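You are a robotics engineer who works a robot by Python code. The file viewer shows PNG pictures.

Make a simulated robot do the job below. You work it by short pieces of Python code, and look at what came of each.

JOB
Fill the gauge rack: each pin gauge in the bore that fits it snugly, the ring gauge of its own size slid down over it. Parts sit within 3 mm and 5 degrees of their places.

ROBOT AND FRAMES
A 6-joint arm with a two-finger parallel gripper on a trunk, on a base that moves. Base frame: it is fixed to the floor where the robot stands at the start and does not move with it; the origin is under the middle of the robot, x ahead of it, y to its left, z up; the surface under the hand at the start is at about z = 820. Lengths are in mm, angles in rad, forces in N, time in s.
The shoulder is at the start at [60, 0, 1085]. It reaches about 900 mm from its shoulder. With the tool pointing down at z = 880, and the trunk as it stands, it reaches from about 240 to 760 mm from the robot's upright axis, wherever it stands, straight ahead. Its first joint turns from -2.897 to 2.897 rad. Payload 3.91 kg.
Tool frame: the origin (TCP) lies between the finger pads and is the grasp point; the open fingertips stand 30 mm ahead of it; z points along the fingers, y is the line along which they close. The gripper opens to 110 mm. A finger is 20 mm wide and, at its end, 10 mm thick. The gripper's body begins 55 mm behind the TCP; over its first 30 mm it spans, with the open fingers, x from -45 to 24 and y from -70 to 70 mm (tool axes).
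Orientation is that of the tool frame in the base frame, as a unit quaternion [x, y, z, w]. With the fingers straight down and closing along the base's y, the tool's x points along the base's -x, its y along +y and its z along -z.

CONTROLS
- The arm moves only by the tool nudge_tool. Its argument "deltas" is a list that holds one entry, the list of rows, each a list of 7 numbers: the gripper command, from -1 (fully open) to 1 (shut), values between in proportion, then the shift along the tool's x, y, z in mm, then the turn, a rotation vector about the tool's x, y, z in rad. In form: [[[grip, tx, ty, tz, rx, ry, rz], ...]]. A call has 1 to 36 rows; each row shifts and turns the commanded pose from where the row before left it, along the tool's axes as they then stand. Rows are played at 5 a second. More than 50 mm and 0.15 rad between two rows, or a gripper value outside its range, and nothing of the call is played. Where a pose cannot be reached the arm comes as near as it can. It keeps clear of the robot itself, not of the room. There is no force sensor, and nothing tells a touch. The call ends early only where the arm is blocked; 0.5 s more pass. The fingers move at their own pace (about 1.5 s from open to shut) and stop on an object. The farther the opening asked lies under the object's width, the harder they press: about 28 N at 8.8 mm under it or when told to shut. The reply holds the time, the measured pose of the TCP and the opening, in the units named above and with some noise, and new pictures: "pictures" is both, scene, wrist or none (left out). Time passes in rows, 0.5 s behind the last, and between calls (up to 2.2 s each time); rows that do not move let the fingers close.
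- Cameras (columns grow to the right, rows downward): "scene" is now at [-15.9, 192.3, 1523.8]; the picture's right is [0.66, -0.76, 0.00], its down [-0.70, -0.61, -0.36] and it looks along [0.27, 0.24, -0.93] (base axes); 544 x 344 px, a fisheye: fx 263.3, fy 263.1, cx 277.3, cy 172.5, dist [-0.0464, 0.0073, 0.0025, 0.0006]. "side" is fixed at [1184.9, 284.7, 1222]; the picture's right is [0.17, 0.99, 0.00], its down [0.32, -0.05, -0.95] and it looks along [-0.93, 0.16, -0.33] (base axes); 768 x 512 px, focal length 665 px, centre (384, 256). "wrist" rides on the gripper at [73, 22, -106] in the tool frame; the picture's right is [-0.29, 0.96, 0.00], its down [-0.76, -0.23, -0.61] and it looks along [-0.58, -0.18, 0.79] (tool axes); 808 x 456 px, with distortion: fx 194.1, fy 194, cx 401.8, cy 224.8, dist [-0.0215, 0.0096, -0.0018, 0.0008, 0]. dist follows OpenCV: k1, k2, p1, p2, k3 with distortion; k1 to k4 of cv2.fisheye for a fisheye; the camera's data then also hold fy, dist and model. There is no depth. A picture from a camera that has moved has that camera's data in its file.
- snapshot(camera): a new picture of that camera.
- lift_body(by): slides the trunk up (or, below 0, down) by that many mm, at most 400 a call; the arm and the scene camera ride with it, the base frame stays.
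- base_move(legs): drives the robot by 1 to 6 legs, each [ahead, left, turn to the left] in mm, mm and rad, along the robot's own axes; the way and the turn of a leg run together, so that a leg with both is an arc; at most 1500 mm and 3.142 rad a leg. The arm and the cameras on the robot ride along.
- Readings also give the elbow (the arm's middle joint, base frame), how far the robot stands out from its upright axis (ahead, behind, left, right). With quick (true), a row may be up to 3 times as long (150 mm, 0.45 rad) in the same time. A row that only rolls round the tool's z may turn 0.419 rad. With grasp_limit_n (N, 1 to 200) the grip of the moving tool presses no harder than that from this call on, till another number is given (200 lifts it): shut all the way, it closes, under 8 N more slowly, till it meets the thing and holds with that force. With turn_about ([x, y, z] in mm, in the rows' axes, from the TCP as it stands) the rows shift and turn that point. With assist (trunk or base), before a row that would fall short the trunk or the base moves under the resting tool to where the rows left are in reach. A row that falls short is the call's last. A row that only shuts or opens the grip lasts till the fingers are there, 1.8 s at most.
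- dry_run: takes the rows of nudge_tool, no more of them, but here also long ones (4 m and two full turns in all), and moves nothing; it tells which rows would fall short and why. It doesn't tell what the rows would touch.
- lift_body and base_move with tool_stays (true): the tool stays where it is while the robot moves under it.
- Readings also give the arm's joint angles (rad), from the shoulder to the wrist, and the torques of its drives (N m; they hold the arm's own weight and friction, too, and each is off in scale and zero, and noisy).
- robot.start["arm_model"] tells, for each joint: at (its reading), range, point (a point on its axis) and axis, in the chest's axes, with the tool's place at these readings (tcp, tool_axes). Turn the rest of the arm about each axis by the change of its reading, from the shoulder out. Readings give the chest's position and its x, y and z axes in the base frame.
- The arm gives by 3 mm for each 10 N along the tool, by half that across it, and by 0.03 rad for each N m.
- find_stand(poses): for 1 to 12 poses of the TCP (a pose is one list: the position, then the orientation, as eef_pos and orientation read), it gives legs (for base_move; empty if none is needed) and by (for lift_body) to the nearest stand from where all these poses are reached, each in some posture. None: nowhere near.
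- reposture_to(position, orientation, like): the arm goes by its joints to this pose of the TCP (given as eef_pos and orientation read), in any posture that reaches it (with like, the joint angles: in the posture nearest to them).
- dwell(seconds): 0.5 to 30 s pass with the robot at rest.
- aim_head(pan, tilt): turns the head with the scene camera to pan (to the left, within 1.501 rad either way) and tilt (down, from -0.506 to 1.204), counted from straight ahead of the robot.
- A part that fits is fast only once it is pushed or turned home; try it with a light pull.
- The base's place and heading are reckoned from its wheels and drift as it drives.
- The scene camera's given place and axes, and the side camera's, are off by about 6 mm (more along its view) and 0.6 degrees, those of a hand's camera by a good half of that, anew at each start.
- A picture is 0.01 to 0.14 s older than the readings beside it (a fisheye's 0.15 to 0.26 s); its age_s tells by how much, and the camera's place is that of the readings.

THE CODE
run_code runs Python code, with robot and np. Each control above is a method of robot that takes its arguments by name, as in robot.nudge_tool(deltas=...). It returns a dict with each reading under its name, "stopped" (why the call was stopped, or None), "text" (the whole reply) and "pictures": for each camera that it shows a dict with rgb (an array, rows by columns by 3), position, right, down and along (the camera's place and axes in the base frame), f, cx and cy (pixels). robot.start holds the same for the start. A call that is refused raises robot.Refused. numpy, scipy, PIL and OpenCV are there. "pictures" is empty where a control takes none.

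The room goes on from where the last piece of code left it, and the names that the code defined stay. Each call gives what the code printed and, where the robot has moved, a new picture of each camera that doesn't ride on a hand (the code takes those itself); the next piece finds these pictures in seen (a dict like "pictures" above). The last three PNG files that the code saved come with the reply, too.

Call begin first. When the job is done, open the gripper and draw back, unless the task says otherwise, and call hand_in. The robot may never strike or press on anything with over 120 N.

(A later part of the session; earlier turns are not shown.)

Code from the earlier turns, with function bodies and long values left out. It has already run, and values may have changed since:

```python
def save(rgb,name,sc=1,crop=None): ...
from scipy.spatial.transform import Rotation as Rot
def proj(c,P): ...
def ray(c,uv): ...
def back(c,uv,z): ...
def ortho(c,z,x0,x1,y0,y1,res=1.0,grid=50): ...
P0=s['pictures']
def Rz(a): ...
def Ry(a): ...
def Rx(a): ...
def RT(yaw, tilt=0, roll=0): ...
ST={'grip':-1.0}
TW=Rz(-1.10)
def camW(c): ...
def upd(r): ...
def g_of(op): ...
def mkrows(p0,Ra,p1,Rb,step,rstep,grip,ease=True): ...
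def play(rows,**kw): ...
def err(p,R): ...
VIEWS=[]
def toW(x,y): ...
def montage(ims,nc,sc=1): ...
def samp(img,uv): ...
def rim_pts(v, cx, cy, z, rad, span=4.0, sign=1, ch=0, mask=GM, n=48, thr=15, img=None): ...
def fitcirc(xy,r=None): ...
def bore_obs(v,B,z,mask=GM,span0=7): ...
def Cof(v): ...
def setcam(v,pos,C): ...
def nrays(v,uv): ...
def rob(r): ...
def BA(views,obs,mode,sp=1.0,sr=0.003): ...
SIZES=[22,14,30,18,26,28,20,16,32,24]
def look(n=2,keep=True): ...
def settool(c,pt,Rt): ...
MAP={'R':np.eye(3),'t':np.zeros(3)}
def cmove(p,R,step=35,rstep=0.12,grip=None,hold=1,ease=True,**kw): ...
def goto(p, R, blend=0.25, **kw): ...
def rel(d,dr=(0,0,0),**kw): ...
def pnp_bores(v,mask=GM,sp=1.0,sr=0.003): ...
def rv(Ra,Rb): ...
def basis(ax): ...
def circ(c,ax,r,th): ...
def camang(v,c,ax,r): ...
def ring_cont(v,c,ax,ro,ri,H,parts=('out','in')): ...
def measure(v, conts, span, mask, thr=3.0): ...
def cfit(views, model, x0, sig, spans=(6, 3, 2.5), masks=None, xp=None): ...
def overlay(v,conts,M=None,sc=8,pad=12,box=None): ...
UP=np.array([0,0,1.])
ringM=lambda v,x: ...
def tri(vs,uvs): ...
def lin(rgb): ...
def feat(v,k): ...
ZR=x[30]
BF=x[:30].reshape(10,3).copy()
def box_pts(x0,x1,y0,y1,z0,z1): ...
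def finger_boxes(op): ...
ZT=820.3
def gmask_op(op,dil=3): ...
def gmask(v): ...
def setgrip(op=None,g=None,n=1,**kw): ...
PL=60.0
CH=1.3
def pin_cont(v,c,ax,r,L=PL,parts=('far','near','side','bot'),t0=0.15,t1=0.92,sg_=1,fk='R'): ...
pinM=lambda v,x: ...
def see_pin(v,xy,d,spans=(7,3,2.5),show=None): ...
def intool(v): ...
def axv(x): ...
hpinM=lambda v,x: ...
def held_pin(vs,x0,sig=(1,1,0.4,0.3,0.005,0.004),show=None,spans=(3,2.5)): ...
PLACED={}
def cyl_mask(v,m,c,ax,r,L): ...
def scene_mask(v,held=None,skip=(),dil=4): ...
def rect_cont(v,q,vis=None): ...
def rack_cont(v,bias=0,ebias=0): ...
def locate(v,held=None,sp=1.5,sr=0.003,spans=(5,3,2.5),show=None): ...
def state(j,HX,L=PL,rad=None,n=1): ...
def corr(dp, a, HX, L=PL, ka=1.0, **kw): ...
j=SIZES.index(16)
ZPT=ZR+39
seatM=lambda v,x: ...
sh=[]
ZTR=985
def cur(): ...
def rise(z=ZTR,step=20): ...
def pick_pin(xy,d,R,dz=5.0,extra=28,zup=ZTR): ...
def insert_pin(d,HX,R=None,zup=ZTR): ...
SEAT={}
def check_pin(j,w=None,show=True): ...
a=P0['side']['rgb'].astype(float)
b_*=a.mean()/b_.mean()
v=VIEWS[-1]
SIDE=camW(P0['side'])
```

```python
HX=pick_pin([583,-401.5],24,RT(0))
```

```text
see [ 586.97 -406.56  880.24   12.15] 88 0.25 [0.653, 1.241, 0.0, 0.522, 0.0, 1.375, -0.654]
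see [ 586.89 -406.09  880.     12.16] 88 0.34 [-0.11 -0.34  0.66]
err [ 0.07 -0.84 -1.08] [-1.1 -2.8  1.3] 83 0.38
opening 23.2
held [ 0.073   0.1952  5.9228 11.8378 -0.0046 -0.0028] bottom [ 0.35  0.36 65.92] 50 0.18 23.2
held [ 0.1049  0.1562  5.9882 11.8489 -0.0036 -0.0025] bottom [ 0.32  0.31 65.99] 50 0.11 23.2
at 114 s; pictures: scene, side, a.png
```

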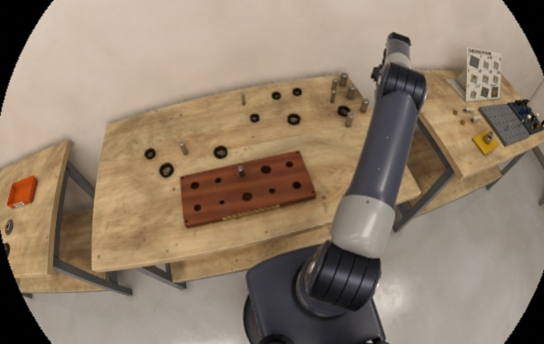

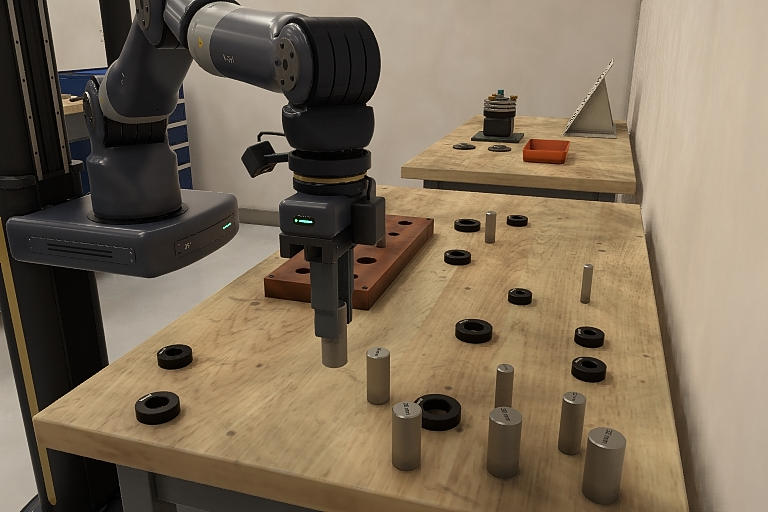

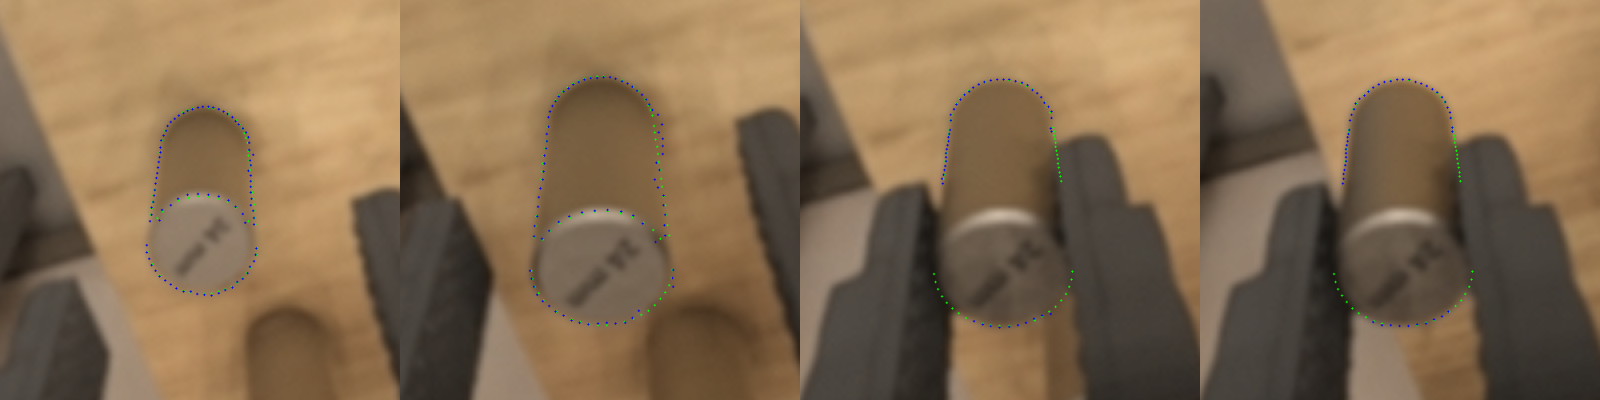

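```python
insert_pin(24,HX)
```

```text
high [ 0.64  1.05 16.02] [0.0025 0.0023] [ 0.45  0.7  -1.51] 237 0.22 -14.9
mid [ 0.93 -1.01  9.19] [0.0029 0.0019] [ 1.19 -0.62 -1.32] 227 0.23 -14.91
low [ 0.37 -0.9   3.78] [0.0026 0.0015] [ 1.19 -1.12 -1.03] 218 0.24 -15.31
low [-0.8   0.38  4.47] [0.0031 0.0024] [ 0.21 -0.29  0.05] 221 0.24 -15.28
low [-0.26 -0.25  3.42] [0.0026 0.0025] [ 0.35 -0.73 -0.27] 219 0.24 -15.24
  down [-0.84 -0.36  0.66] [0.0022 0.0032] [-0.33 -0.94 -0.53] 218 0.24 -15.08
  down [ 0.1   0.01 -2.32] [0.0013 0.0031] [ 0.26 -0.71 -1.01] 215 0.25 -15.03
  down [ 0.15 -0.39 -5.23] [0.0012 0.0012] [ 0.32 -1.12 -1.42] 212 0.27 -15.7
  down [ 0.35 -0.44 -9.26] [ 0.0003 -0.0002] [ 0.52 -1.16 -0.45] 205 0.26 -14.99
  down [  0.55  -0.04 -14.1 ] [0.0036 0.0027] [ 0.72 -0.76 -0.29] 197 0.26 -15.4
  down [  0.58  -0.05 -16.69] [0.0022 0.0047] [ 0.75 -0.78 -0.38] 196 0.27 -15.57
  down [  0.42  -0.27 -19.17] [0.0019 0.0011] [ 0.59 -1.   -0.36] 190 0.23 -15.61
  down [  0.59   0.   -20.66] [0.0032 0.0029] [ 0.76 -0.72 -0.15] 187 0.23 -15.51
  down [  0.42   0.08 -21.84] [0.0027 0.0033] [ 0.59 -0.64  0.37] 185 0.24 -14.32
  down [  0.43   0.08 -21.85] [0.0012 0.0033] [ 0.6  -0.64  2.06] 185 0.23 -12.67
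seated 24 [-0.43  0.43 39.  ] 11.92 36 0.14
at 133 s; pictures: scene, side, b.png
```

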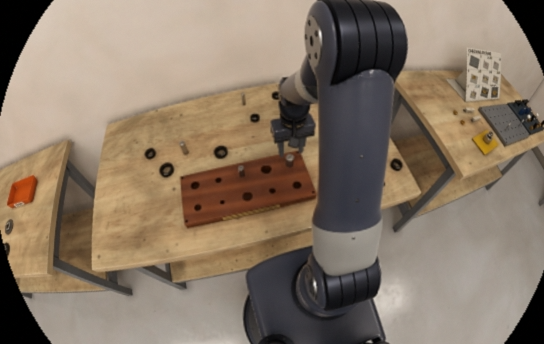

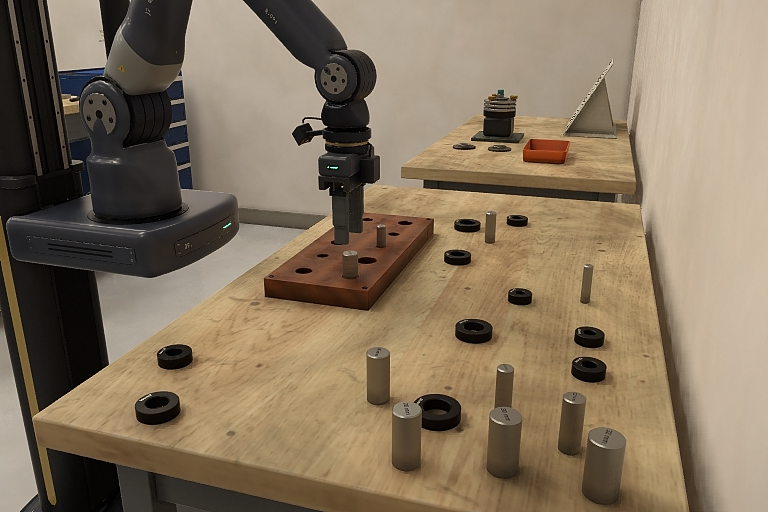

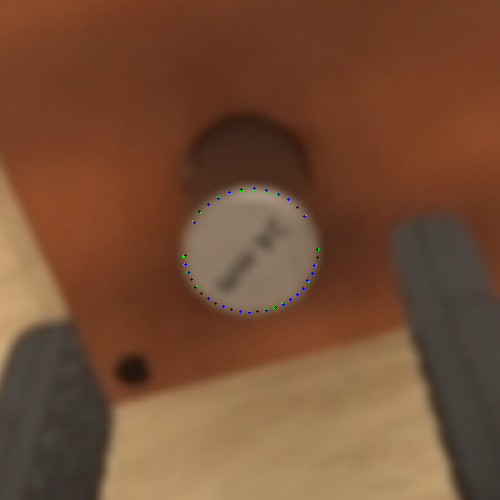

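```python
ZPT=ZR+38.3
HX=pick_pin([593.7,-299.7],26,RT(0)); insert_pin(26,HX)
```

```text
see [ 595.95 -300.26  880.09   13.31] 77 0.37 [0.513, 1.082, 0.0, 0.845, 0.0, 1.211, -0.517]
see [ 595.62 -300.54  880.03   13.19] 74 0.42 [ 0.54 -0.46  0.35]
err [ 0.48 -0.75 -1.17] [-1.6 -1.1  1. ] 69 0.49
opening 25.5
held [ 0.9201  0.1982  6.432  12.6874  0.0014 -0.0005] bottom [ 0.84  0.23 66.43] 41 0.18 25.5
held [ 0.4915  0.1924  6.1561 12.8281 -0.0027 -0.0007] bottom [ 0.66  0.24 66.16] 51 0.11 25.5
high [-0.59  0.4  18.87] [0.0059 0.003 ] [-0.2   0.31  0.64] 245 0.23 -12.34
mid [-0.42 -0.96  8.36] [0.0033 0.0041] [-0.44 -0.77 -0.01] 230 0.27 -12.59
low [-0.59 -0.4   2.83] [0.0046 0.0025] [-0.86 -0.78 -0.67] 223 0.25 -12.68
low [-0.15 -0.12  2.86] [0.0044 0.0019] [-0.71 -0.71 -0.73] 225 0.26 -11.81
  down [ 0.22  0.37 -0.21] [0.0047 0.0026] [-0.41 -0.26 -1.3 ] 215 0.27 -12.25
  down [ 0.23  0.16 -1.71] [0.0048 0.0046] [-0.4  -0.47 -0.3 ] 210 0.26 -11.29
  down [ 0.31  0.01 -5.05] [0.0062 0.0049] [-0.32 -0.63 -1.14] 205 0.27 -12.48
  down [  0.46  -0.05 -10.3 ] [0.0023 0.0021] [-0.17 -0.69 -1.39] 199 0.27 -13.23
  down [  0.46  -0.2  -15.6 ] [ 0.0081 -0.0001] [-0.16 -0.83 -1.69] 190 0.28 -13.38
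  down [  0.53  -0.21 -17.64] [ 0.0033 -0.0001] [-0.1  -0.84 -1.23] 187 0.3 -12.97
  down [  0.66  -0.22 -19.56] [0.0031 0.0001] [ 0.04 -0.85 -0.65] 184 0.31 -13.53
  down [  0.62  -0.24 -21.57] [ 0.0019 -0.0004] [-0.   -0.87 -0.96] 180 0.31 -13.09
  down [  0.58  -0.22 -21.89] [ 0.0026 -0.0004] [-0.05 -0.86  0.42] 177 0.31 -12.05
  down [  0.51  -0.27 -21.76] [ 0.0028 -0.0001] [-0.12 -0.9   2.25] 177 0.31 -12.26
seated 26 [-0.17 -0.07 38.3 ] 12.8 36 0.18
at 163 s; pictures: scene, side, a.png, b.png
```

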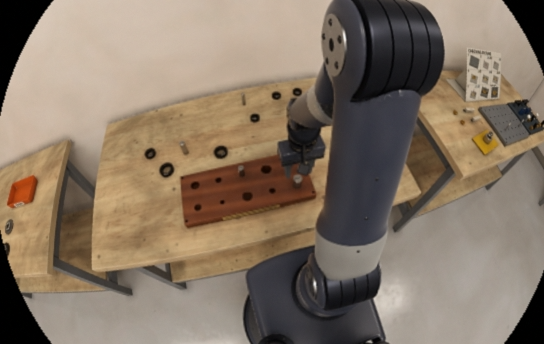

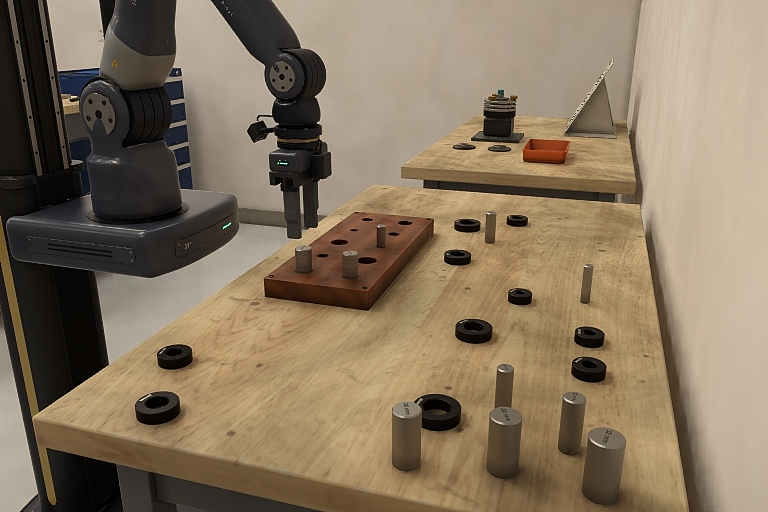

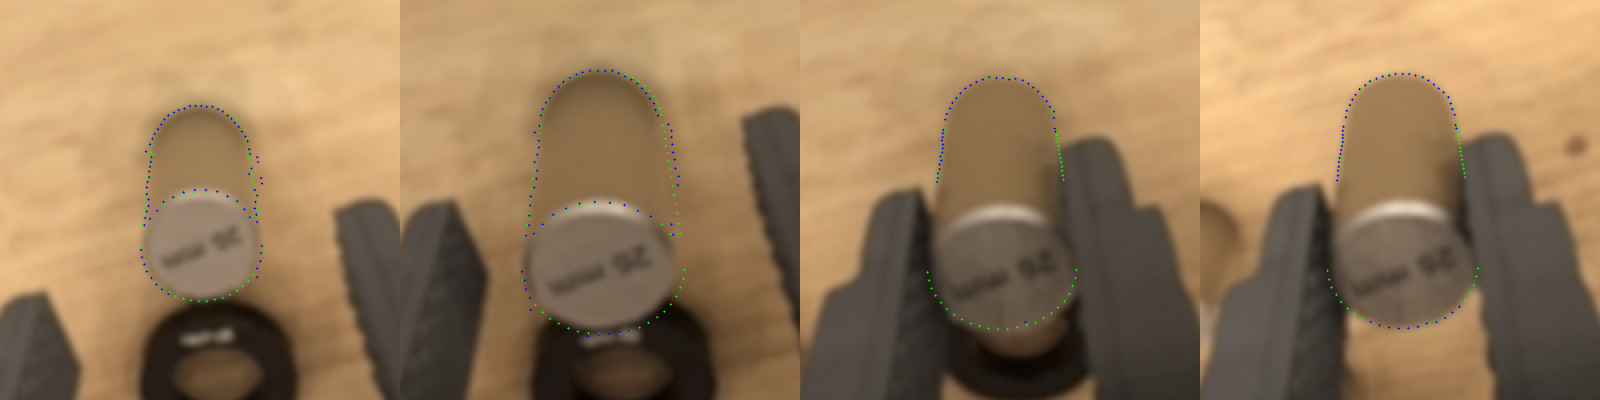

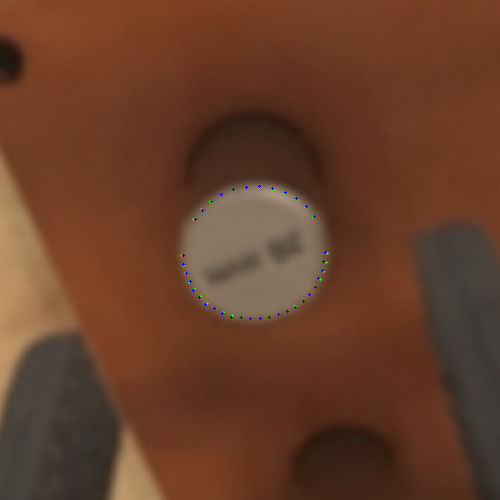

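```python
rise(); goto([600,300,ZTR],RT(0.3),grip=-1.0); goto([610,310,940],RT(0.3)); v=look(); va=v
goto([560,400,940],RT(0.3)); vb=look()
goto([600,190,930],RT(0)); vc=look()
def comp(vs,z,x0,x1,y0,y1,res=0.6): return montage([ortho(v,z,x0,x1,y0,y1,res) for v in vs],len(vs))
save(comp([va,vb,vc],833,480,780,100,560),'a.png'); save(va['rgb'],'b.png',3,crop=(150,30,700,290))
```

```text
at 174 s; pictures: scene, side, a.png, b.png
```

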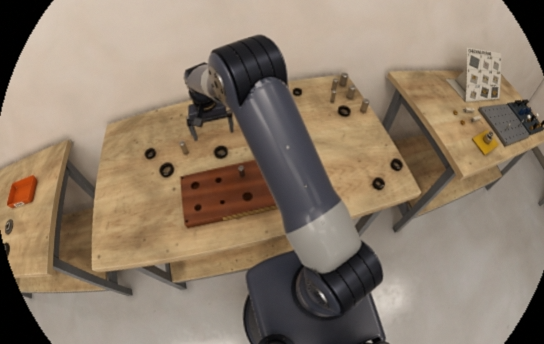

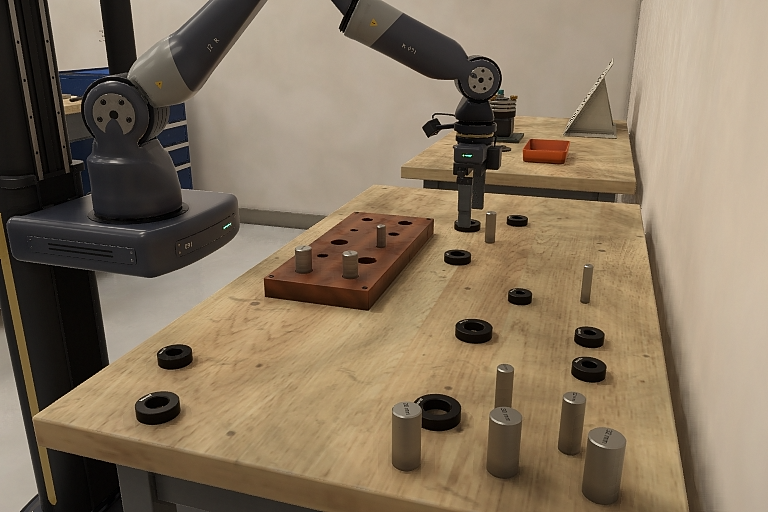

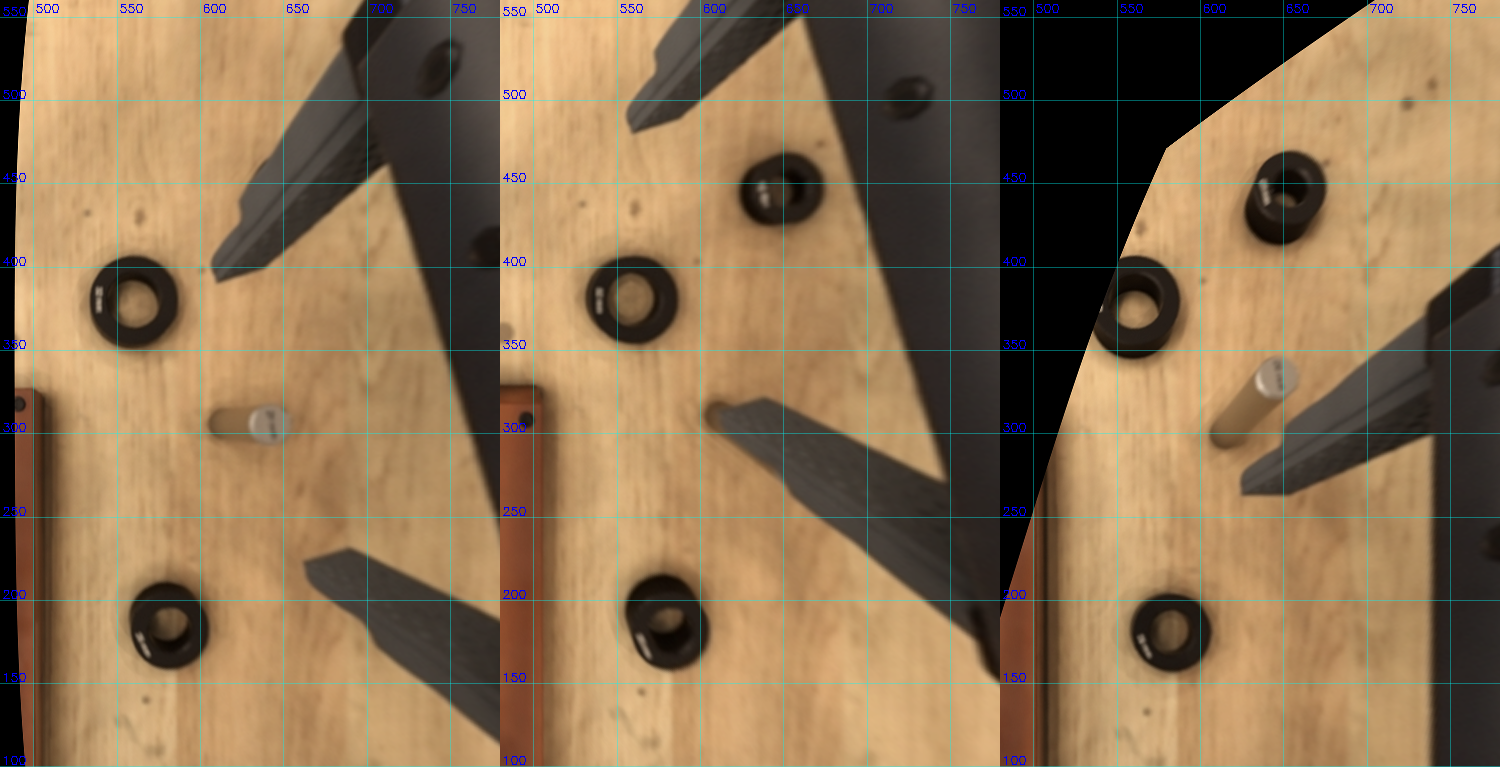

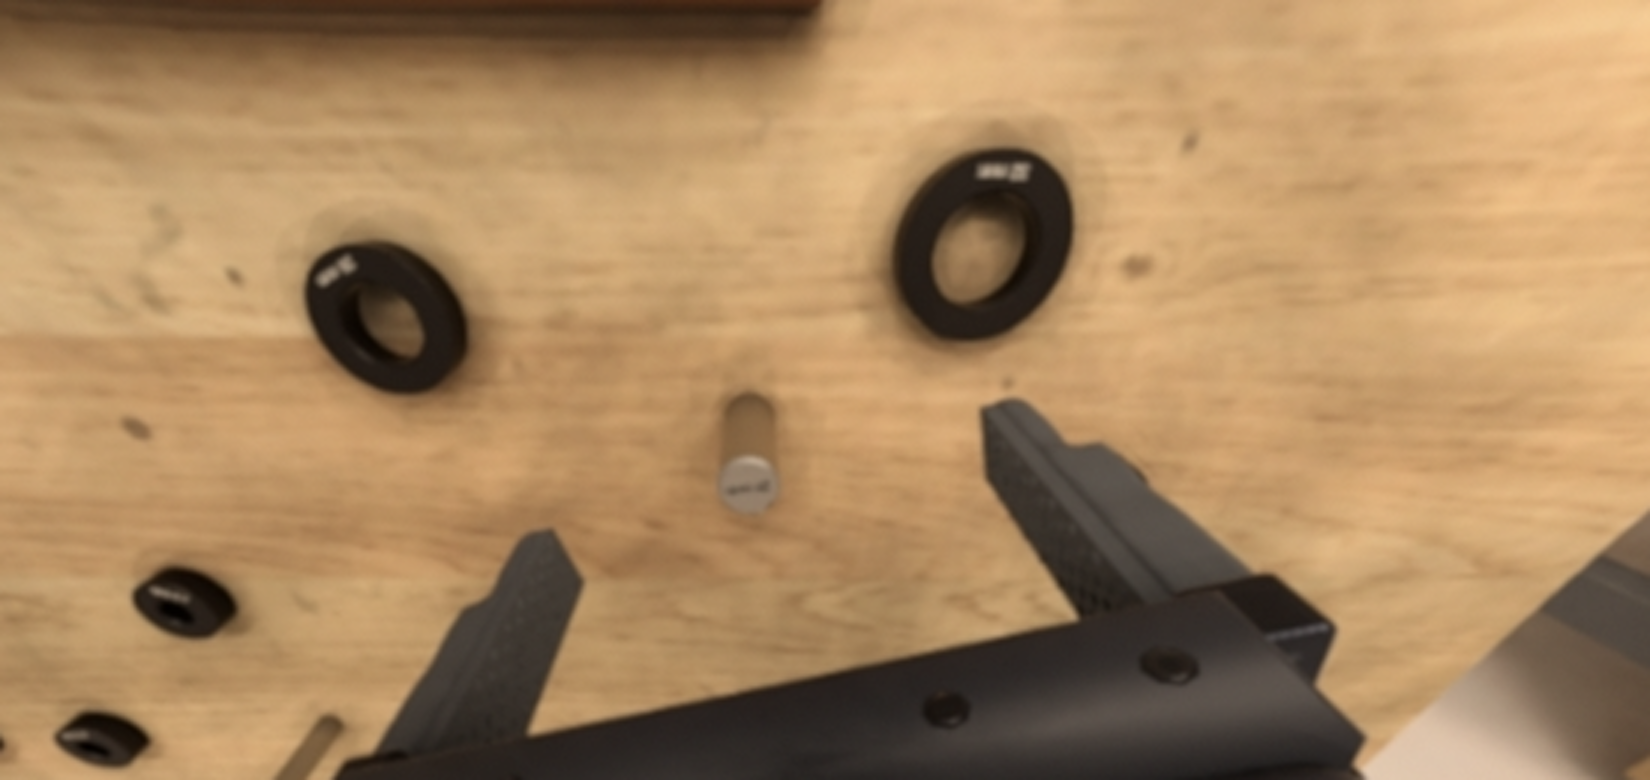

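```python
RINGS={}
for c,ro,vs in (([560,381,833],27,[va,vb]),([582,182,833],24,[va,vb,vc]),([652,447,833],22,[vb,vc])):
    x,inf=cfit(vs,ringM,[*c,ro,ro-10.7,13],[5,5,1,4,4,1]); print(x.round(2),'OD',(2*x[3]).round(1),'ID',(2*x[4]).round(1),inf['n'],inf['rms']); RINGS[int(round(x[3]-11))*2]=x[:2]
x,inf=cfit([va,vc],pinM,[619,305,ZT+PL,9.5],[10,10,0.5,2],spans=(7,3,2.5)); print(x.round(2),inf['n'],inf['rms'])
d=int(round(x[3]))*2; print(d,RINGS)
HX=pick_pin(x[:2],d,RT(0)); insert_pin(d,HX)
```

```text
[560.37 380.21 833.21  27.03  15.93  12.33] OD 54.1 ID 31.9 173 0.21
[582.95 180.63 832.26  23.99  13.37  13.42] OD 48.0 ID 26.7 247 0.35
[653.84 447.4  833.49  21.88  11.6   13.53] OD 43.8 ID 23.2 146 0.29
[619.81 305.76 878.89  10.27] 175 0.42
20 {32: array([560.36535298, 380.21393745]), 26: array([582.9491207 , 180.62600254]), 22: array([653.84467416, 447.39510962])}
see [618.37 305.99 880.08  10.17] 88 0.33 [-0.499, 1.164, 0.0, 0.686, -0.002, 1.293, 0.501]
see [619.71 306.24 879.89  10.2 ] 88 0.39 [-0.1  -0.75  0.16]
err [-0.56 -0.87 -1.57] [-4.5  1.  -1.9] 79 0.41
err [ 0.4   0.08 -0.66] [-3.6  2.  -2.3] 80 0.43
opening 19.4
held [-0.8152  0.3112  5.4045  9.9814 -0.0017 -0.002 ] bottom [-0.71  0.43 65.4 ] 46 0.18 19.4
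held [-0.828   0.2734  5.383  10.0002 -0.0013 -0.0022] bottom [-0.75  0.41 65.38] 45 0.11 19.4
high [ 0.05 -0.41 16.74] [ 0.001 -0.004] [ 0.11 -0.25 -1.06] 353 0.18 -16.85
mid [ 0.81 -0.46  9.51] [ 0.0013 -0.0039] [ 0.91 -0.59 -0.56] 346 0.18 -16.52
low [-0.06  0.    3.65] [-0.0055  0.0072] [ 0.53 -0.4  -0.41] 337 0.18 -17.13
  down [ 0.52 -0.24  1.47] [-0.0052  0.0072] [ 1.08 -0.65 -0.09] 334 0.2 -16.65
  down [-0.49 -0.64 -1.29] [-0.0047  0.0073] [ 0.28 -1.14 -0.34] 338 0.2 -16.55
  down [ 0.26 -0.26 -3.69] [-0.007   0.0069] [ 1.03 -0.77 -0.25] 333 0.19 -15.95
  down [ 0.42 -0.37 -6.61] [-0.0035  0.0075] [ 1.19 -0.87 -0.67] 330 0.2 -16.64
  down [  0.34  -0.44 -11.21] [-0.0074  0.006 ] [ 1.11 -0.94 -0.27] 326 0.2 -16.61
  down [  0.39  -0.38 -16.35] [-0.0068  0.0069] [ 1.16 -0.88 -0.41] 319 0.21 -16.28
  down [  0.32  -0.1  -18.58] [-0.0005  0.0012] [ 1.09 -0.6  -0.14] 317 0.21 -16.48
  down [  0.42  -0.05 -19.99] [-0.001   0.0036] [ 1.19 -0.55  0.16] 315 0.22 -16.24
  down [  0.36  -0.13 -21.18] [-0.0008  0.0015] [ 1.13 -0.63  0.66] 315 0.22 -16.62
  down [  0.32  -0.1  -22.06] [-0.0013  0.0012] [ 1.09 -0.6   1.48] 315 0.23 -15.27
seated 20 [-0.43  0.13 38.3 ] 9.98 36 0.2
at 203 s; pictures: scene, side, a.png, b.png
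```

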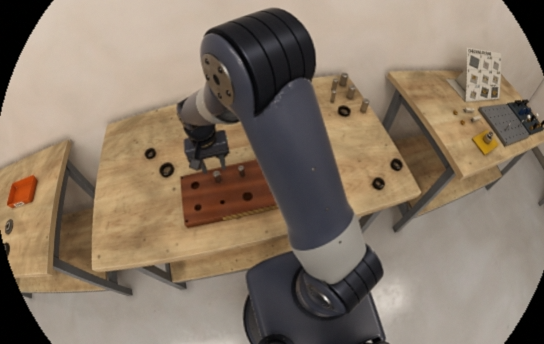

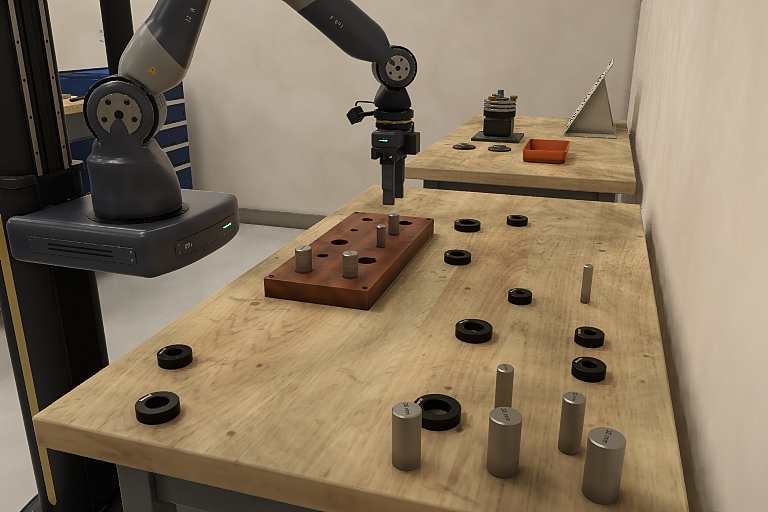

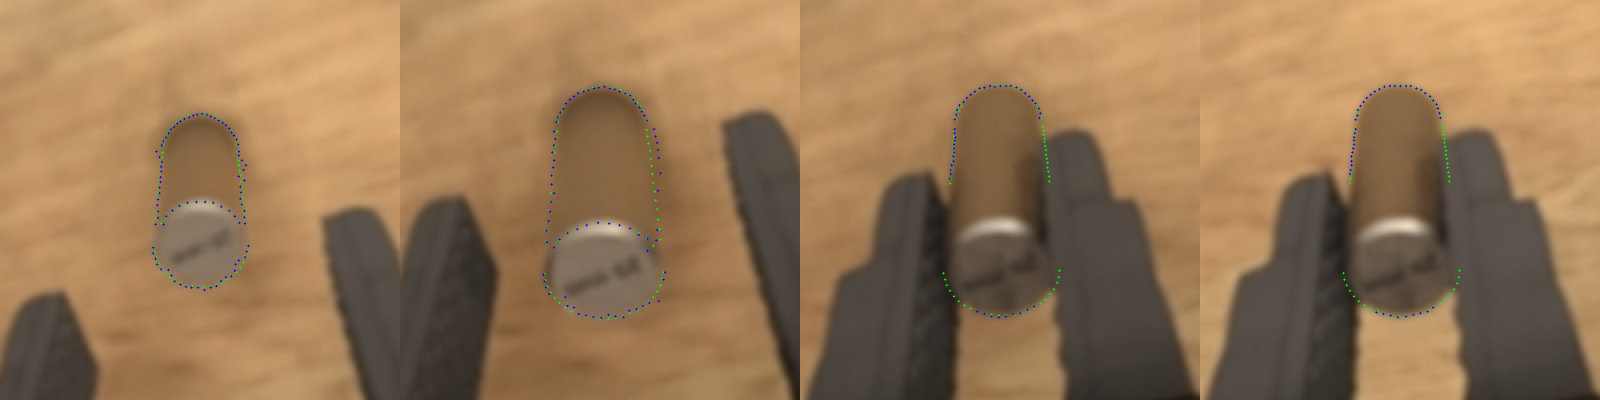

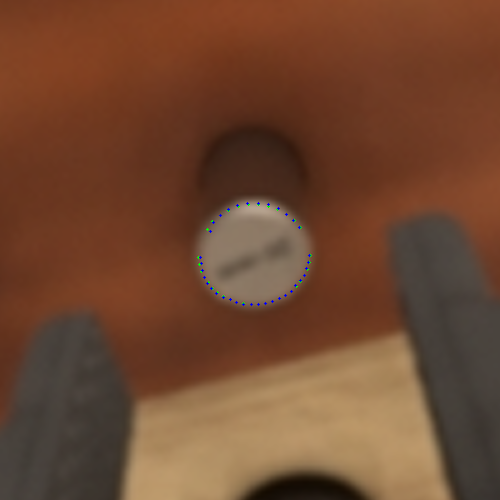

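```python
print(back(va,[150+328/3,30+728/3],ZT+2))
def pick_pin(xy,d,R,extra=28,zup=ZTR,depth=13.0):
    sh=[]; xy=np.array(xy,float); off=np.array([0,0,-depth])-18*R[:,2]   # TCP relative to the pin's top centre
    T=lambda xy,h: np.array([*xy,ZT+PL])+off+[0,0,h]
    rise(zup); goto([*T(xy,0)[:2],zup],R,grip=g_of(d+extra)); goto(T(xy,47),R)
    v=look(); x,inf=see_pin(v,xy,d,spans=(10,6,3,2.5),show=sh); print('see',x.round(2),inf['n'],inf['rms'],ST['r']['joint angles'])
    if inf['n']<40 or inf['rms']>0.55 or abs(2*x[3]-d)>1.2: save(montage(sh,3),'a.png'); save(v['rgb'],'b.png',2); raise RuntimeError('pin fit')
    xy=x[:2]; goto(T(xy,34),R,step=15); v=look(); x,inf=see_pin(v,xy,d,spans=(4,3,2.5)); e=T(x[:2],34)-v['p']; print('see',x.round(2),inf['n'],inf['rms'],e.round(2))
    if np.linalg.norm(e[:2])>5 or inf['n']<40 or inf['rms']>0.6: save(v['rgb'],'b.png',2); raise RuntimeError('off')
    xy=x[:2]; goto(T(xy,0),R,step=10)
    for i in range(4):
        v0=look(); x,inf=see_pin(v0,xy,d,spans=(4,3,2.5)); e=x[:3]+off-v0['p']; print('err',e.round(2),rv(v0['R'],R).round(1),inf['n'],inf['rms'])
        if np.hypot(*e[:2])<0.9 and abs(e[2])<2: break
        rel(e*0.7)
    sh.append(overlay(v0,pinM(v0,x),inf['M'][0],sc=5))
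    c0=v0['R'].T@(x[:3]-v0['p']); a0=v0['R'].T@UP
    setgrip(d+6); setgrip(g=1.0); print('opening',ST['open'])
    if abs(ST['open']-(d-0.7))>0.9: raise RuntimeError('width')
    rel([0,0,25],step=10); v2=look(); rel([0,0,zup-T(xy,25)[2]],step=20); v3=look()
    ST['hv']=(v2,v3); ST['c0']=(c0,a0); print('c0',c0.round(2),(a0/-a0[2]).round(4))
    for vv in (v2,v3):
        x,inf=held_pin([vv],[c0[0],0.3,c0[2],d/2-0.15,-a0[0]/a0[2],0],sig=(1,0.6,0.4,0.2,0.005,0.004),show=sh); print('held',x.round(4),'bottom',(x[:3]-axv(x)*PL).round(2),inf['n'],inf['rms'],ST['open'])
        if vv is v2 or inf['rms']<best[1]: best=(x,inf['rms'])
    save(montage(sh,4,0.8),'a.png'); return best[0]
def dry(p,R):
    p=MAP['R'].T@(np.array(p,float)-MAP['t']); R=MAP['R'].T@R
    rows=mkrows(ST['cp'],ST['cR'],p,R,45,0.14,ST['grip'],False); print(robot.dry_run(deltas=[rows[:36]])['text'])
rise(); R=RT(0.08,0.45); dry([800,60,ZTR],R)
goto([795,60,ZTR],R,grip=g_of(60)); goto([795,60,940],R); v=look(); print(ST['r']['joint angles'],ST['e'])
save(v['rgb'],'a.png',2,crop=(0,0,808,320)); save(ortho(v,880,700,900,-200,150,0.5),'b.png')
```

```text
[[806.75258134  58.21583352 822.3       ]]
every row is in reach
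[-0.082, 1.208, 0.0, 0.621, 0.003, 0.857, 0.0] (array([ 1.09, -1.09,  0.2 ]), array([ 2.7, -2.9, -0. ]))
at 210 s; pictures: scene, side, a.png, b.png
```

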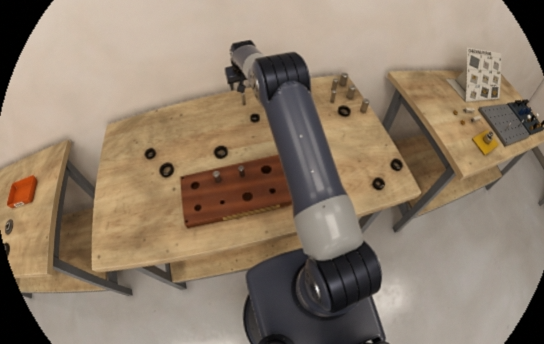

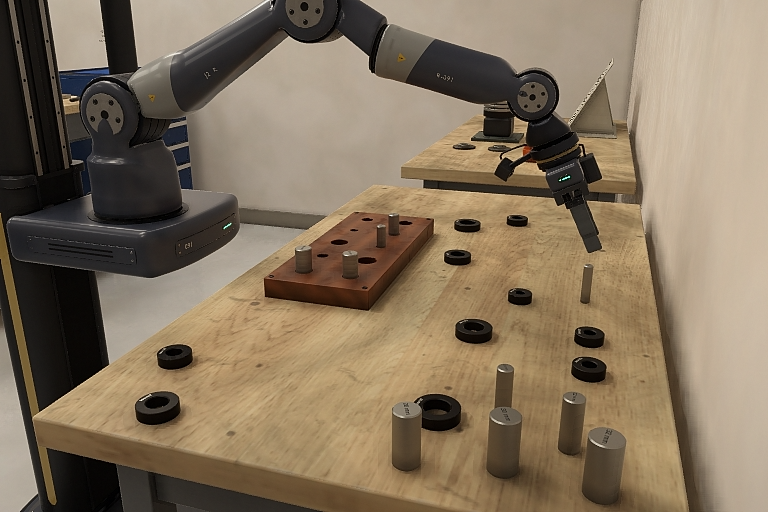

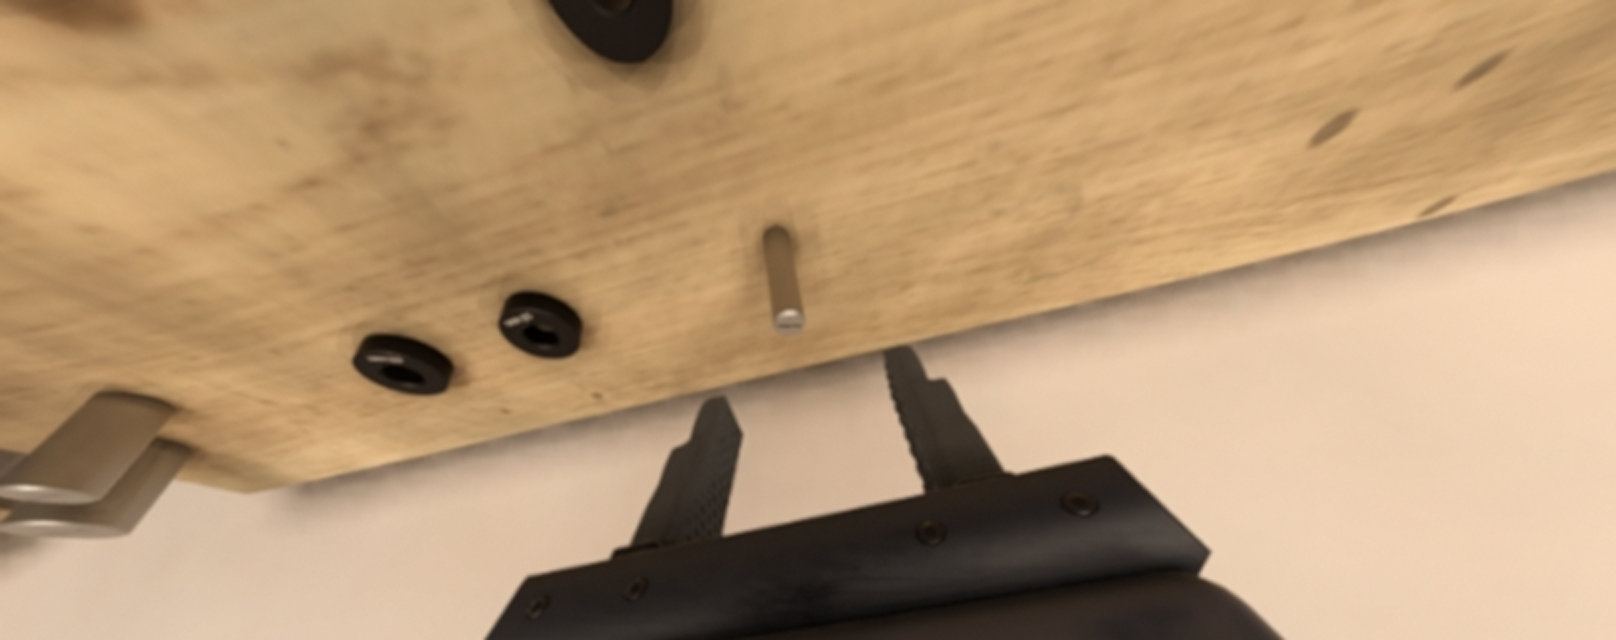

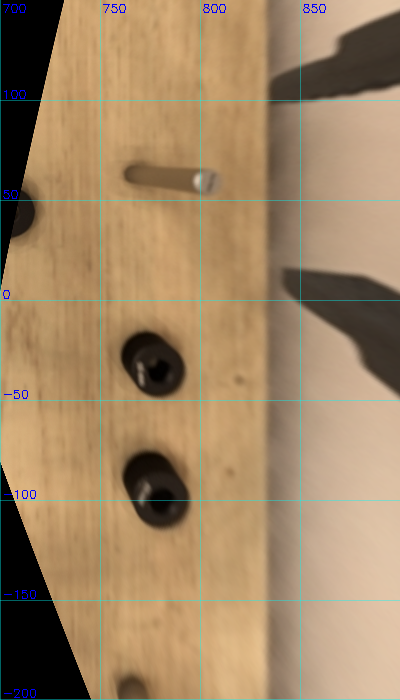

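```python
HX=pick_pin([803.5,59],14,RT(0.08,0.45))
```

```text
see [804.59  59.4  878.48   6.67] 88 0.42 [-0.079, 1.223, 0.0, 0.627, 0.003, 0.838, -0.003]
see [804.99  59.46 878.21   6.77] 88 0.41 [0.99 0.92 1.24]
err [-0.23 -0.59 -2.59] [ 1.  -2.1  0.1] 77 0.31
err [-1.15 -0.15 -0.28] [ 1.8 -2.2  0.1] 80 0.39
err [-0.27  0.09  0.97] [ 1.2 -1.9 -0.1] 79 0.39
opening 13.2
c0 [-5.83  0.11  5.32] [-0.4855  0.0012 -1.    ]
held [-6.3528  0.4751  4.6101  6.838  -0.4911 -0.002 ] bottom [20.1   0.58 58.47] 52 0.13 13.1
held [-6.4036  0.3814  4.7307  6.864  -0.4894 -0.003 ] bottom [19.97  0.54 58.62] 51 0.2 13.1
at 222 s; pictures: scene, side, a.png
```

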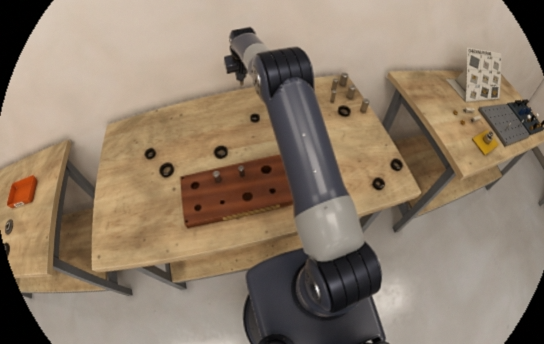

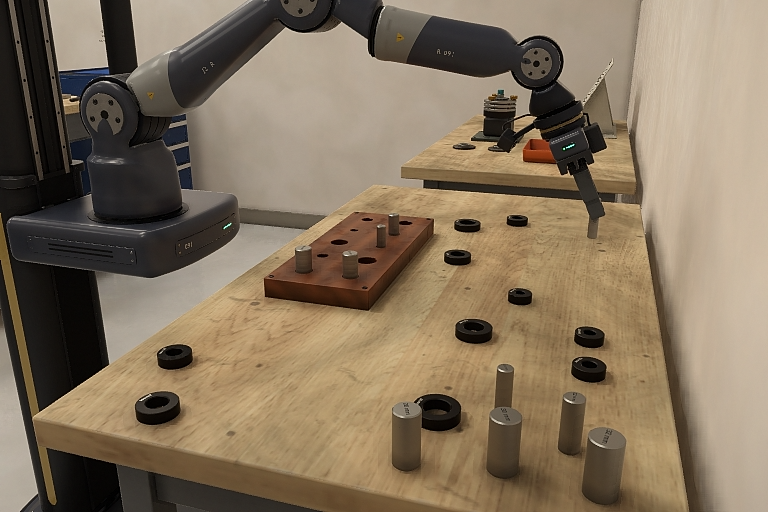

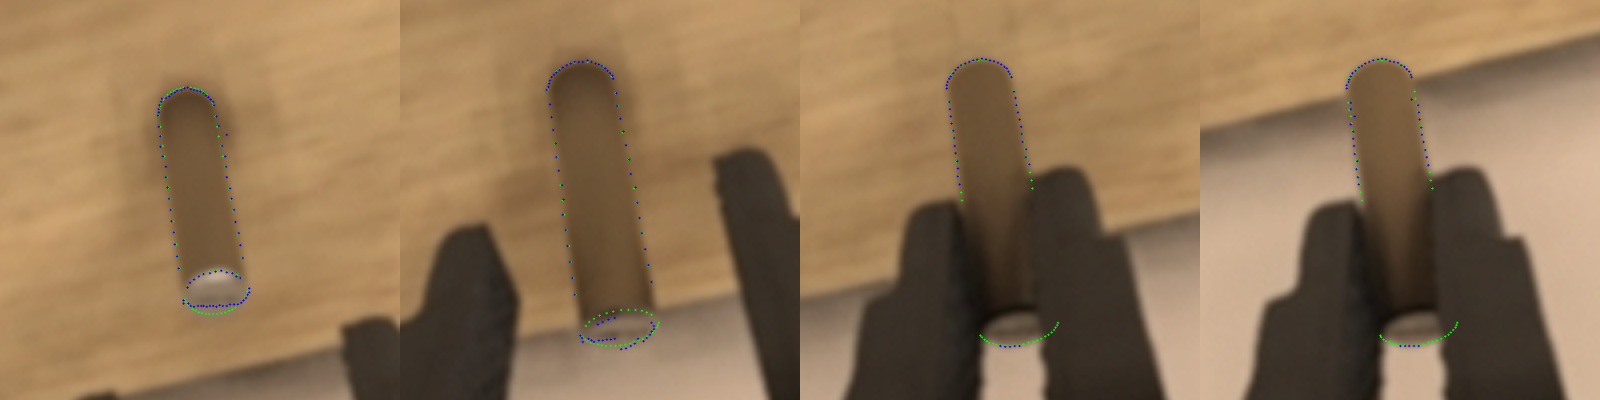

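```python
def pin_cont(v,c,ax,r,L=PL,parts=('far','near','side','bot'),t0=0.15,t1=0.92,sg_=1,fk='R'):
    a,b=camang(v,c,ax,r); out=[]; ax=ax/np.linalg.norm(ax)
    def rim(c0,th,s):
        # silhouette of a chamfered end (s=+1 top, -1 bottom)
        P,n=circ(c0-s*ax*CH,ax,r,th); d=v['position']-P
        k=np.clip(((-(d*n).sum(1)*s)/np.maximum(d@ax,1e-3)-0.9)/0.2,0,1)
        return P+k[:,None]*CH*(s*ax-n),n
    if 'far' in parts:
        P,n=rim(c,a+np.pi+np.linspace(-1,1,24)*(np.pi-b)*0.9,1); out.append((P,n,np.cross(ax,n),fk,sg_))
    if 'near' in parts:
        P,n=circ(c-ax*0.9,ax,r-0.4,a+np.linspace(-1,1,12)*b*0.7); out.append((P,n,np.cross(ax,n),'grey',-1))
    if 'side' in parts and b>0.3:
        for sg in (1,-1):
            P,n=circ(c,ax,r,np.array([a+sg*b])); t=np.linspace(t0,t1,14)*L
            out.append((P-t[:,None]*ax,np.repeat(n,len(t),0),np.tile(ax,(len(t),1)),fk,sg_))
    if 'bot' in parts and b>0.3:
        P,n=rim(c-ax*L,a+np.linspace(-b,b,24)*0.95,-1); out.append((P,n,np.cross(ax,n),fk,sg_))
    return out
pinB=lambda v,x: pin_cont(v,x[:3],UP,x[3],parts=('side','bot'))
v0=VIEWS[-3]; print(v0['open'])
for vv in VIEWS[-7:-2]:
    x,inf=cfit([vv],pinB,[805,59.4,ZT+PL,6.95],[10,10,0.01,0.1],spans=(4,3,2.5)); print(x.round(2),inf['n'],inf['rms'],vv['p'].round(1))
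c0=v0['R'].T@(x[:3]-v0['p']); a0=v0['R'].T@UP; print(c0)
for sig in ((1,0.6,0.4,0.2,0.005,0.004),(3,1,3,0.1,0.003,0.003)):
  for vv in ST['hv']:
    x,inf=held_pin([vv],[c0[0],0.3,c0[2],6.9,-a0[0]/a0[2],0],sig=sig); print('held',x.round(4),'bottom',(x[:3]-axv(x)*PL).round(2),inf['n'],inf['rms'])
```

```text
42.2
[803.93  59.44 880.3    6.9 ] 52 0.2 [795.1  58.6 929.9]
[803.83  59.54 880.3    6.88] 52 0.14 [796.2  57.9 916.3]
[805.46  58.43 880.3    6.94] 52 0.15 [798.5  58.3 885.4]
[804.99  60.01 880.3    6.9 ] 52 0.15 [797.8  59.6 884.3]
[805.57  58.89 880.3    6.95] 52 0.14 [797.8  58.2 882.7]
[-5.95539578  0.08068957  5.54893467]
held [-6.351   0.4217  5.3158  6.8252 -0.4869 -0.0013] bottom [19.91  0.49 59.26] 53 0.1
held [-6.4078  0.3583  5.4092  6.8538 -0.4854 -0.0018] bottom [19.79  0.46 59.39] 52 0.19
held [-6.2302  0.4835  5.0921  6.8241 -0.4854 -0.0005] bottom [19.97  0.51 59.07] 53 0.1
held [-6.3966  0.3957  5.4032  6.8609 -0.4852 -0.001 ] bottom [19.79  0.45 59.38] 52 0.19
at 222 s; pictures: none, as the robot has not moved
```

```python
HX,_=held_pin([ST['hv'][0]],[c0[0],0.3,c0[2],6.9,-a0[0]/a0[2],0],sig=(1,0.6,0.4,0.2,0.005,0.004))
def pinM(v,x):
    d=v['position']-x[:3]; flat=d[2]<0.75*np.linalg.norm(d)
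    return pin_cont(v,x[:3],UP,x[3],parts=('side','bot') if flat else ('far','near','side','bot'))
R=RT(0.3,0.45); dry([372,200,ZTR],R)
insert_pin(14,HX,R)
```

```text
every row is in reach
high [ 0.57  0.16 18.41] [-0.0003  0.0049] [0.65 0.27 0.46] 271 0.2 -10.58
mid [0.16 0.12 9.07] [-0.0011 -0.0026] [0.64 0.34 0.54] 259 0.2 -10.99
low [0.36 0.03 3.57] [-0.0011 -0.0014] [0.93 0.33 0.6 ] 244 0.19 -11.27
  down [-0.63 -0.02  0.71] [-0.0005 -0.0014] [0.09 0.29 0.25] 240 0.19 -11.52
  down [-0.53 -0.13 -1.86] [-0.0008 -0.0015] [-0.07  0.17  0.18] 239 0.2 -11.6
  down [-0.36 -0.24 -4.68] [-0.0007 -0.0012] [ 0.1   0.06 -0.14] 239 0.19 -11.83
  down [-0.07 -0.32 -9.57] [-0.0002 -0.0013] [ 0.4  -0.02 -0.03] 239 0.2 -12.4
  down [  0.02   0.11 -14.38] [ 0.0001 -0.0004] [0.48 0.41 0.15] 237 0.19 -12.33
  down [ -0.38   0.09 -15.88] [-0.0018 -0.0004] [0.09 0.39 1.16] 237 0.19 -11.68
  down [ -0.07   0.16 -18.9 ] [-0.0008 -0.001 ] [0.39 0.45 0.63] 238 0.21 -12.21
  down [  0.18  -0.01 -20.51] [-0.0007 -0.0011] [0.65 0.29 0.72] 236 0.19 -12.44
  down [  0.02  -0.19 -21.44] [-0.0012 -0.0018] [0.48 0.11 1.5 ] 235 0.19 -11.42
  down [  0.08  -0.18 -21.49] [-0.0031 -0.0027] [0.54 0.12 3.14] 236 0.21 -10.59
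seated 14 [ 0.09 -0.2  38.3 ] 7.13 36 0.22
at 238 s; pictures: scene, side, b.png
```

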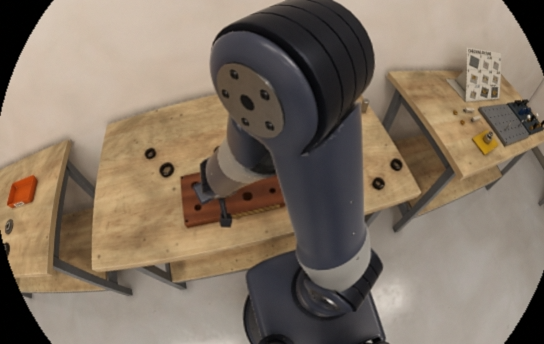

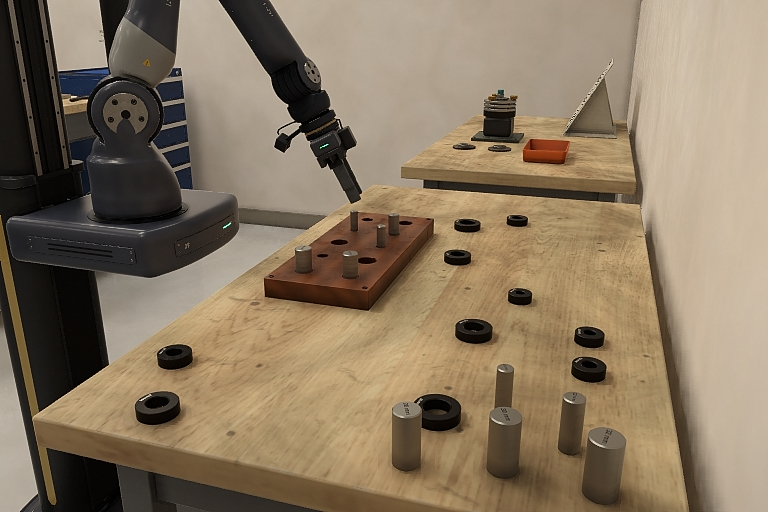

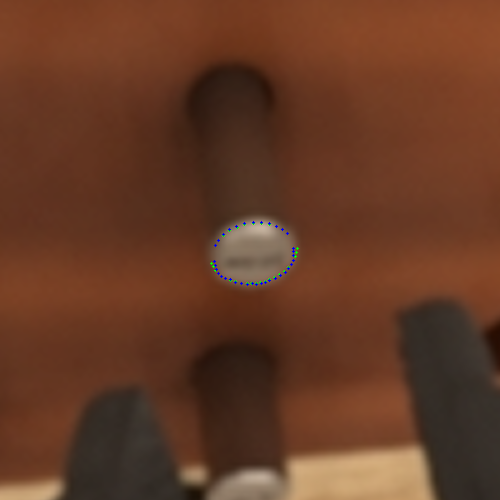

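```python
def drive(dy,dx=0.0):
    rise(1020); x,y,h=ST['r']['robot x, y, heading']; o0=TW@[x,y,0]; h0=h
    goto(MAP['R']@np.array([o0[0]+450,o0[1]+(60 if dy<0 else -60),1020])+MAP['t'],RT(0))
    x,y,h=ST['r']['robot x, y, heading']; o0=TW@[x,y,0]; h0=h
    r=upd(robot.base_move(legs=[[dx,dy,0]])); print(r['text'])
    r=upd(robot.dwell(seconds=0.5))
    x,y,h=r['robot x, y, heading']; o1=TW@[x,y,0]; Q=Rz(h-h0)
    ST['cp']=Q@(ST['cp']-o0)+o1; ST['cR']=Q@ST['cR']; print('base',o1.round(1),round(h-1.1,4),'cmd-read',(ST['cp']-ST['p']).round(1))
def reloc(poses):
    A=[];B=[];ya=[]
    for p,R in poses:
        goto(p,R); v=look(); sh=[]; w=locate(v,sp=10,sr=0.01,spans=(10,6,3,2.5),show=sh); print(w['loc'])
        if w['loc']['rms']>0.35: save(sh[0],'a.png'); raise RuntimeError('reloc')
        A.append(v['op']);B.append(w['p']);ya.append(Rot.from_matrix(w['R']@v['oR'].T).as_rotvec()[2])
        MAP['R']=Rz(np.mean(ya)); MAP['t']=np.mean(B,0)-MAP['R']@np.mean(A,0)
    save(sh[0],'a.png'); x,y,h=ST['r']['robot x, y, heading']
    print('yaw',np.mean(ya).round(4),'t',MAP['t'].round(2),'base in map',(MAP['R']@TW@[x,y,0]+MAP['t']).round(1))
drive(-270)
reloc([([450,60,1000],RT(0.4)),([450,150,970],RT(0.6)),([430,20,970],RT(0))])
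```

```text
t: 244.1
eef_pos: [383.4, 309.9, 1019.7]
orientation: [-0.523, 0.852, 0.0, 0.0]
opening: 38.0
joint angles: [-0.164, 0.424, 0.0, 1.703, 0.002, 1.012, 0.161]
joint torques: [-0.15, -12.14, 0.08, -5.98, -0.02, 0.06, 0.07]
elbow: [300.9, 51.4, 1426.9]
trunk travel left (down, up): [-525.0, 65.0]
robot x, y, heading: [235.6, -121.8, 1.101]
stands out: [496.0, 296.0, 296.0, 296.0]
chest position: [237.7, -117.3, 1084.5]
chest axes: [[0.4539, 0.891, -0.0006], [-0.891, 0.4539, -0.0009], [-0.0005, 0.0009, 1.0]]
head pan, tilt: [-0.248, 0.998]
base [  -1.7 -265.2    0. ] 0.001 cmd-read [-1.9 -4.3  0.4]
{'d': array([-2.1 ,  0.79, -0.13, -2.44,  0.39,  0.84,  0.03, -0.  ]), 'n': 364, 'rms': 0.18, 'sd': array([0.17, 0.1 , 0.1 , 0.42, 0.99, 0.18])}
{'d': array([ 0.7 , -0.54, -0.08, -1.91, -1.15,  0.56,  0.02,  0.  ]), 'n': 309, 'rms': 0.15, 'sd': array([0.14, 0.08, 0.07, 0.38, 1.02, 0.23])}
{'d': array([ 0.05,  0.31, -0.29, -2.57,  0.17, -1.36,  0.05,  0.01]), 'n': 269, 'rms': 0.17, 'sd': array([0.15, 0.08, 0.11, 0.4 , 1.06, 0.25])}
yaw 0.0007 t [-1.69  0.33 -0.27] base in map [  -3.2 -264.9   -0.3]
at 252 s; pictures: scene, side, a.png
```

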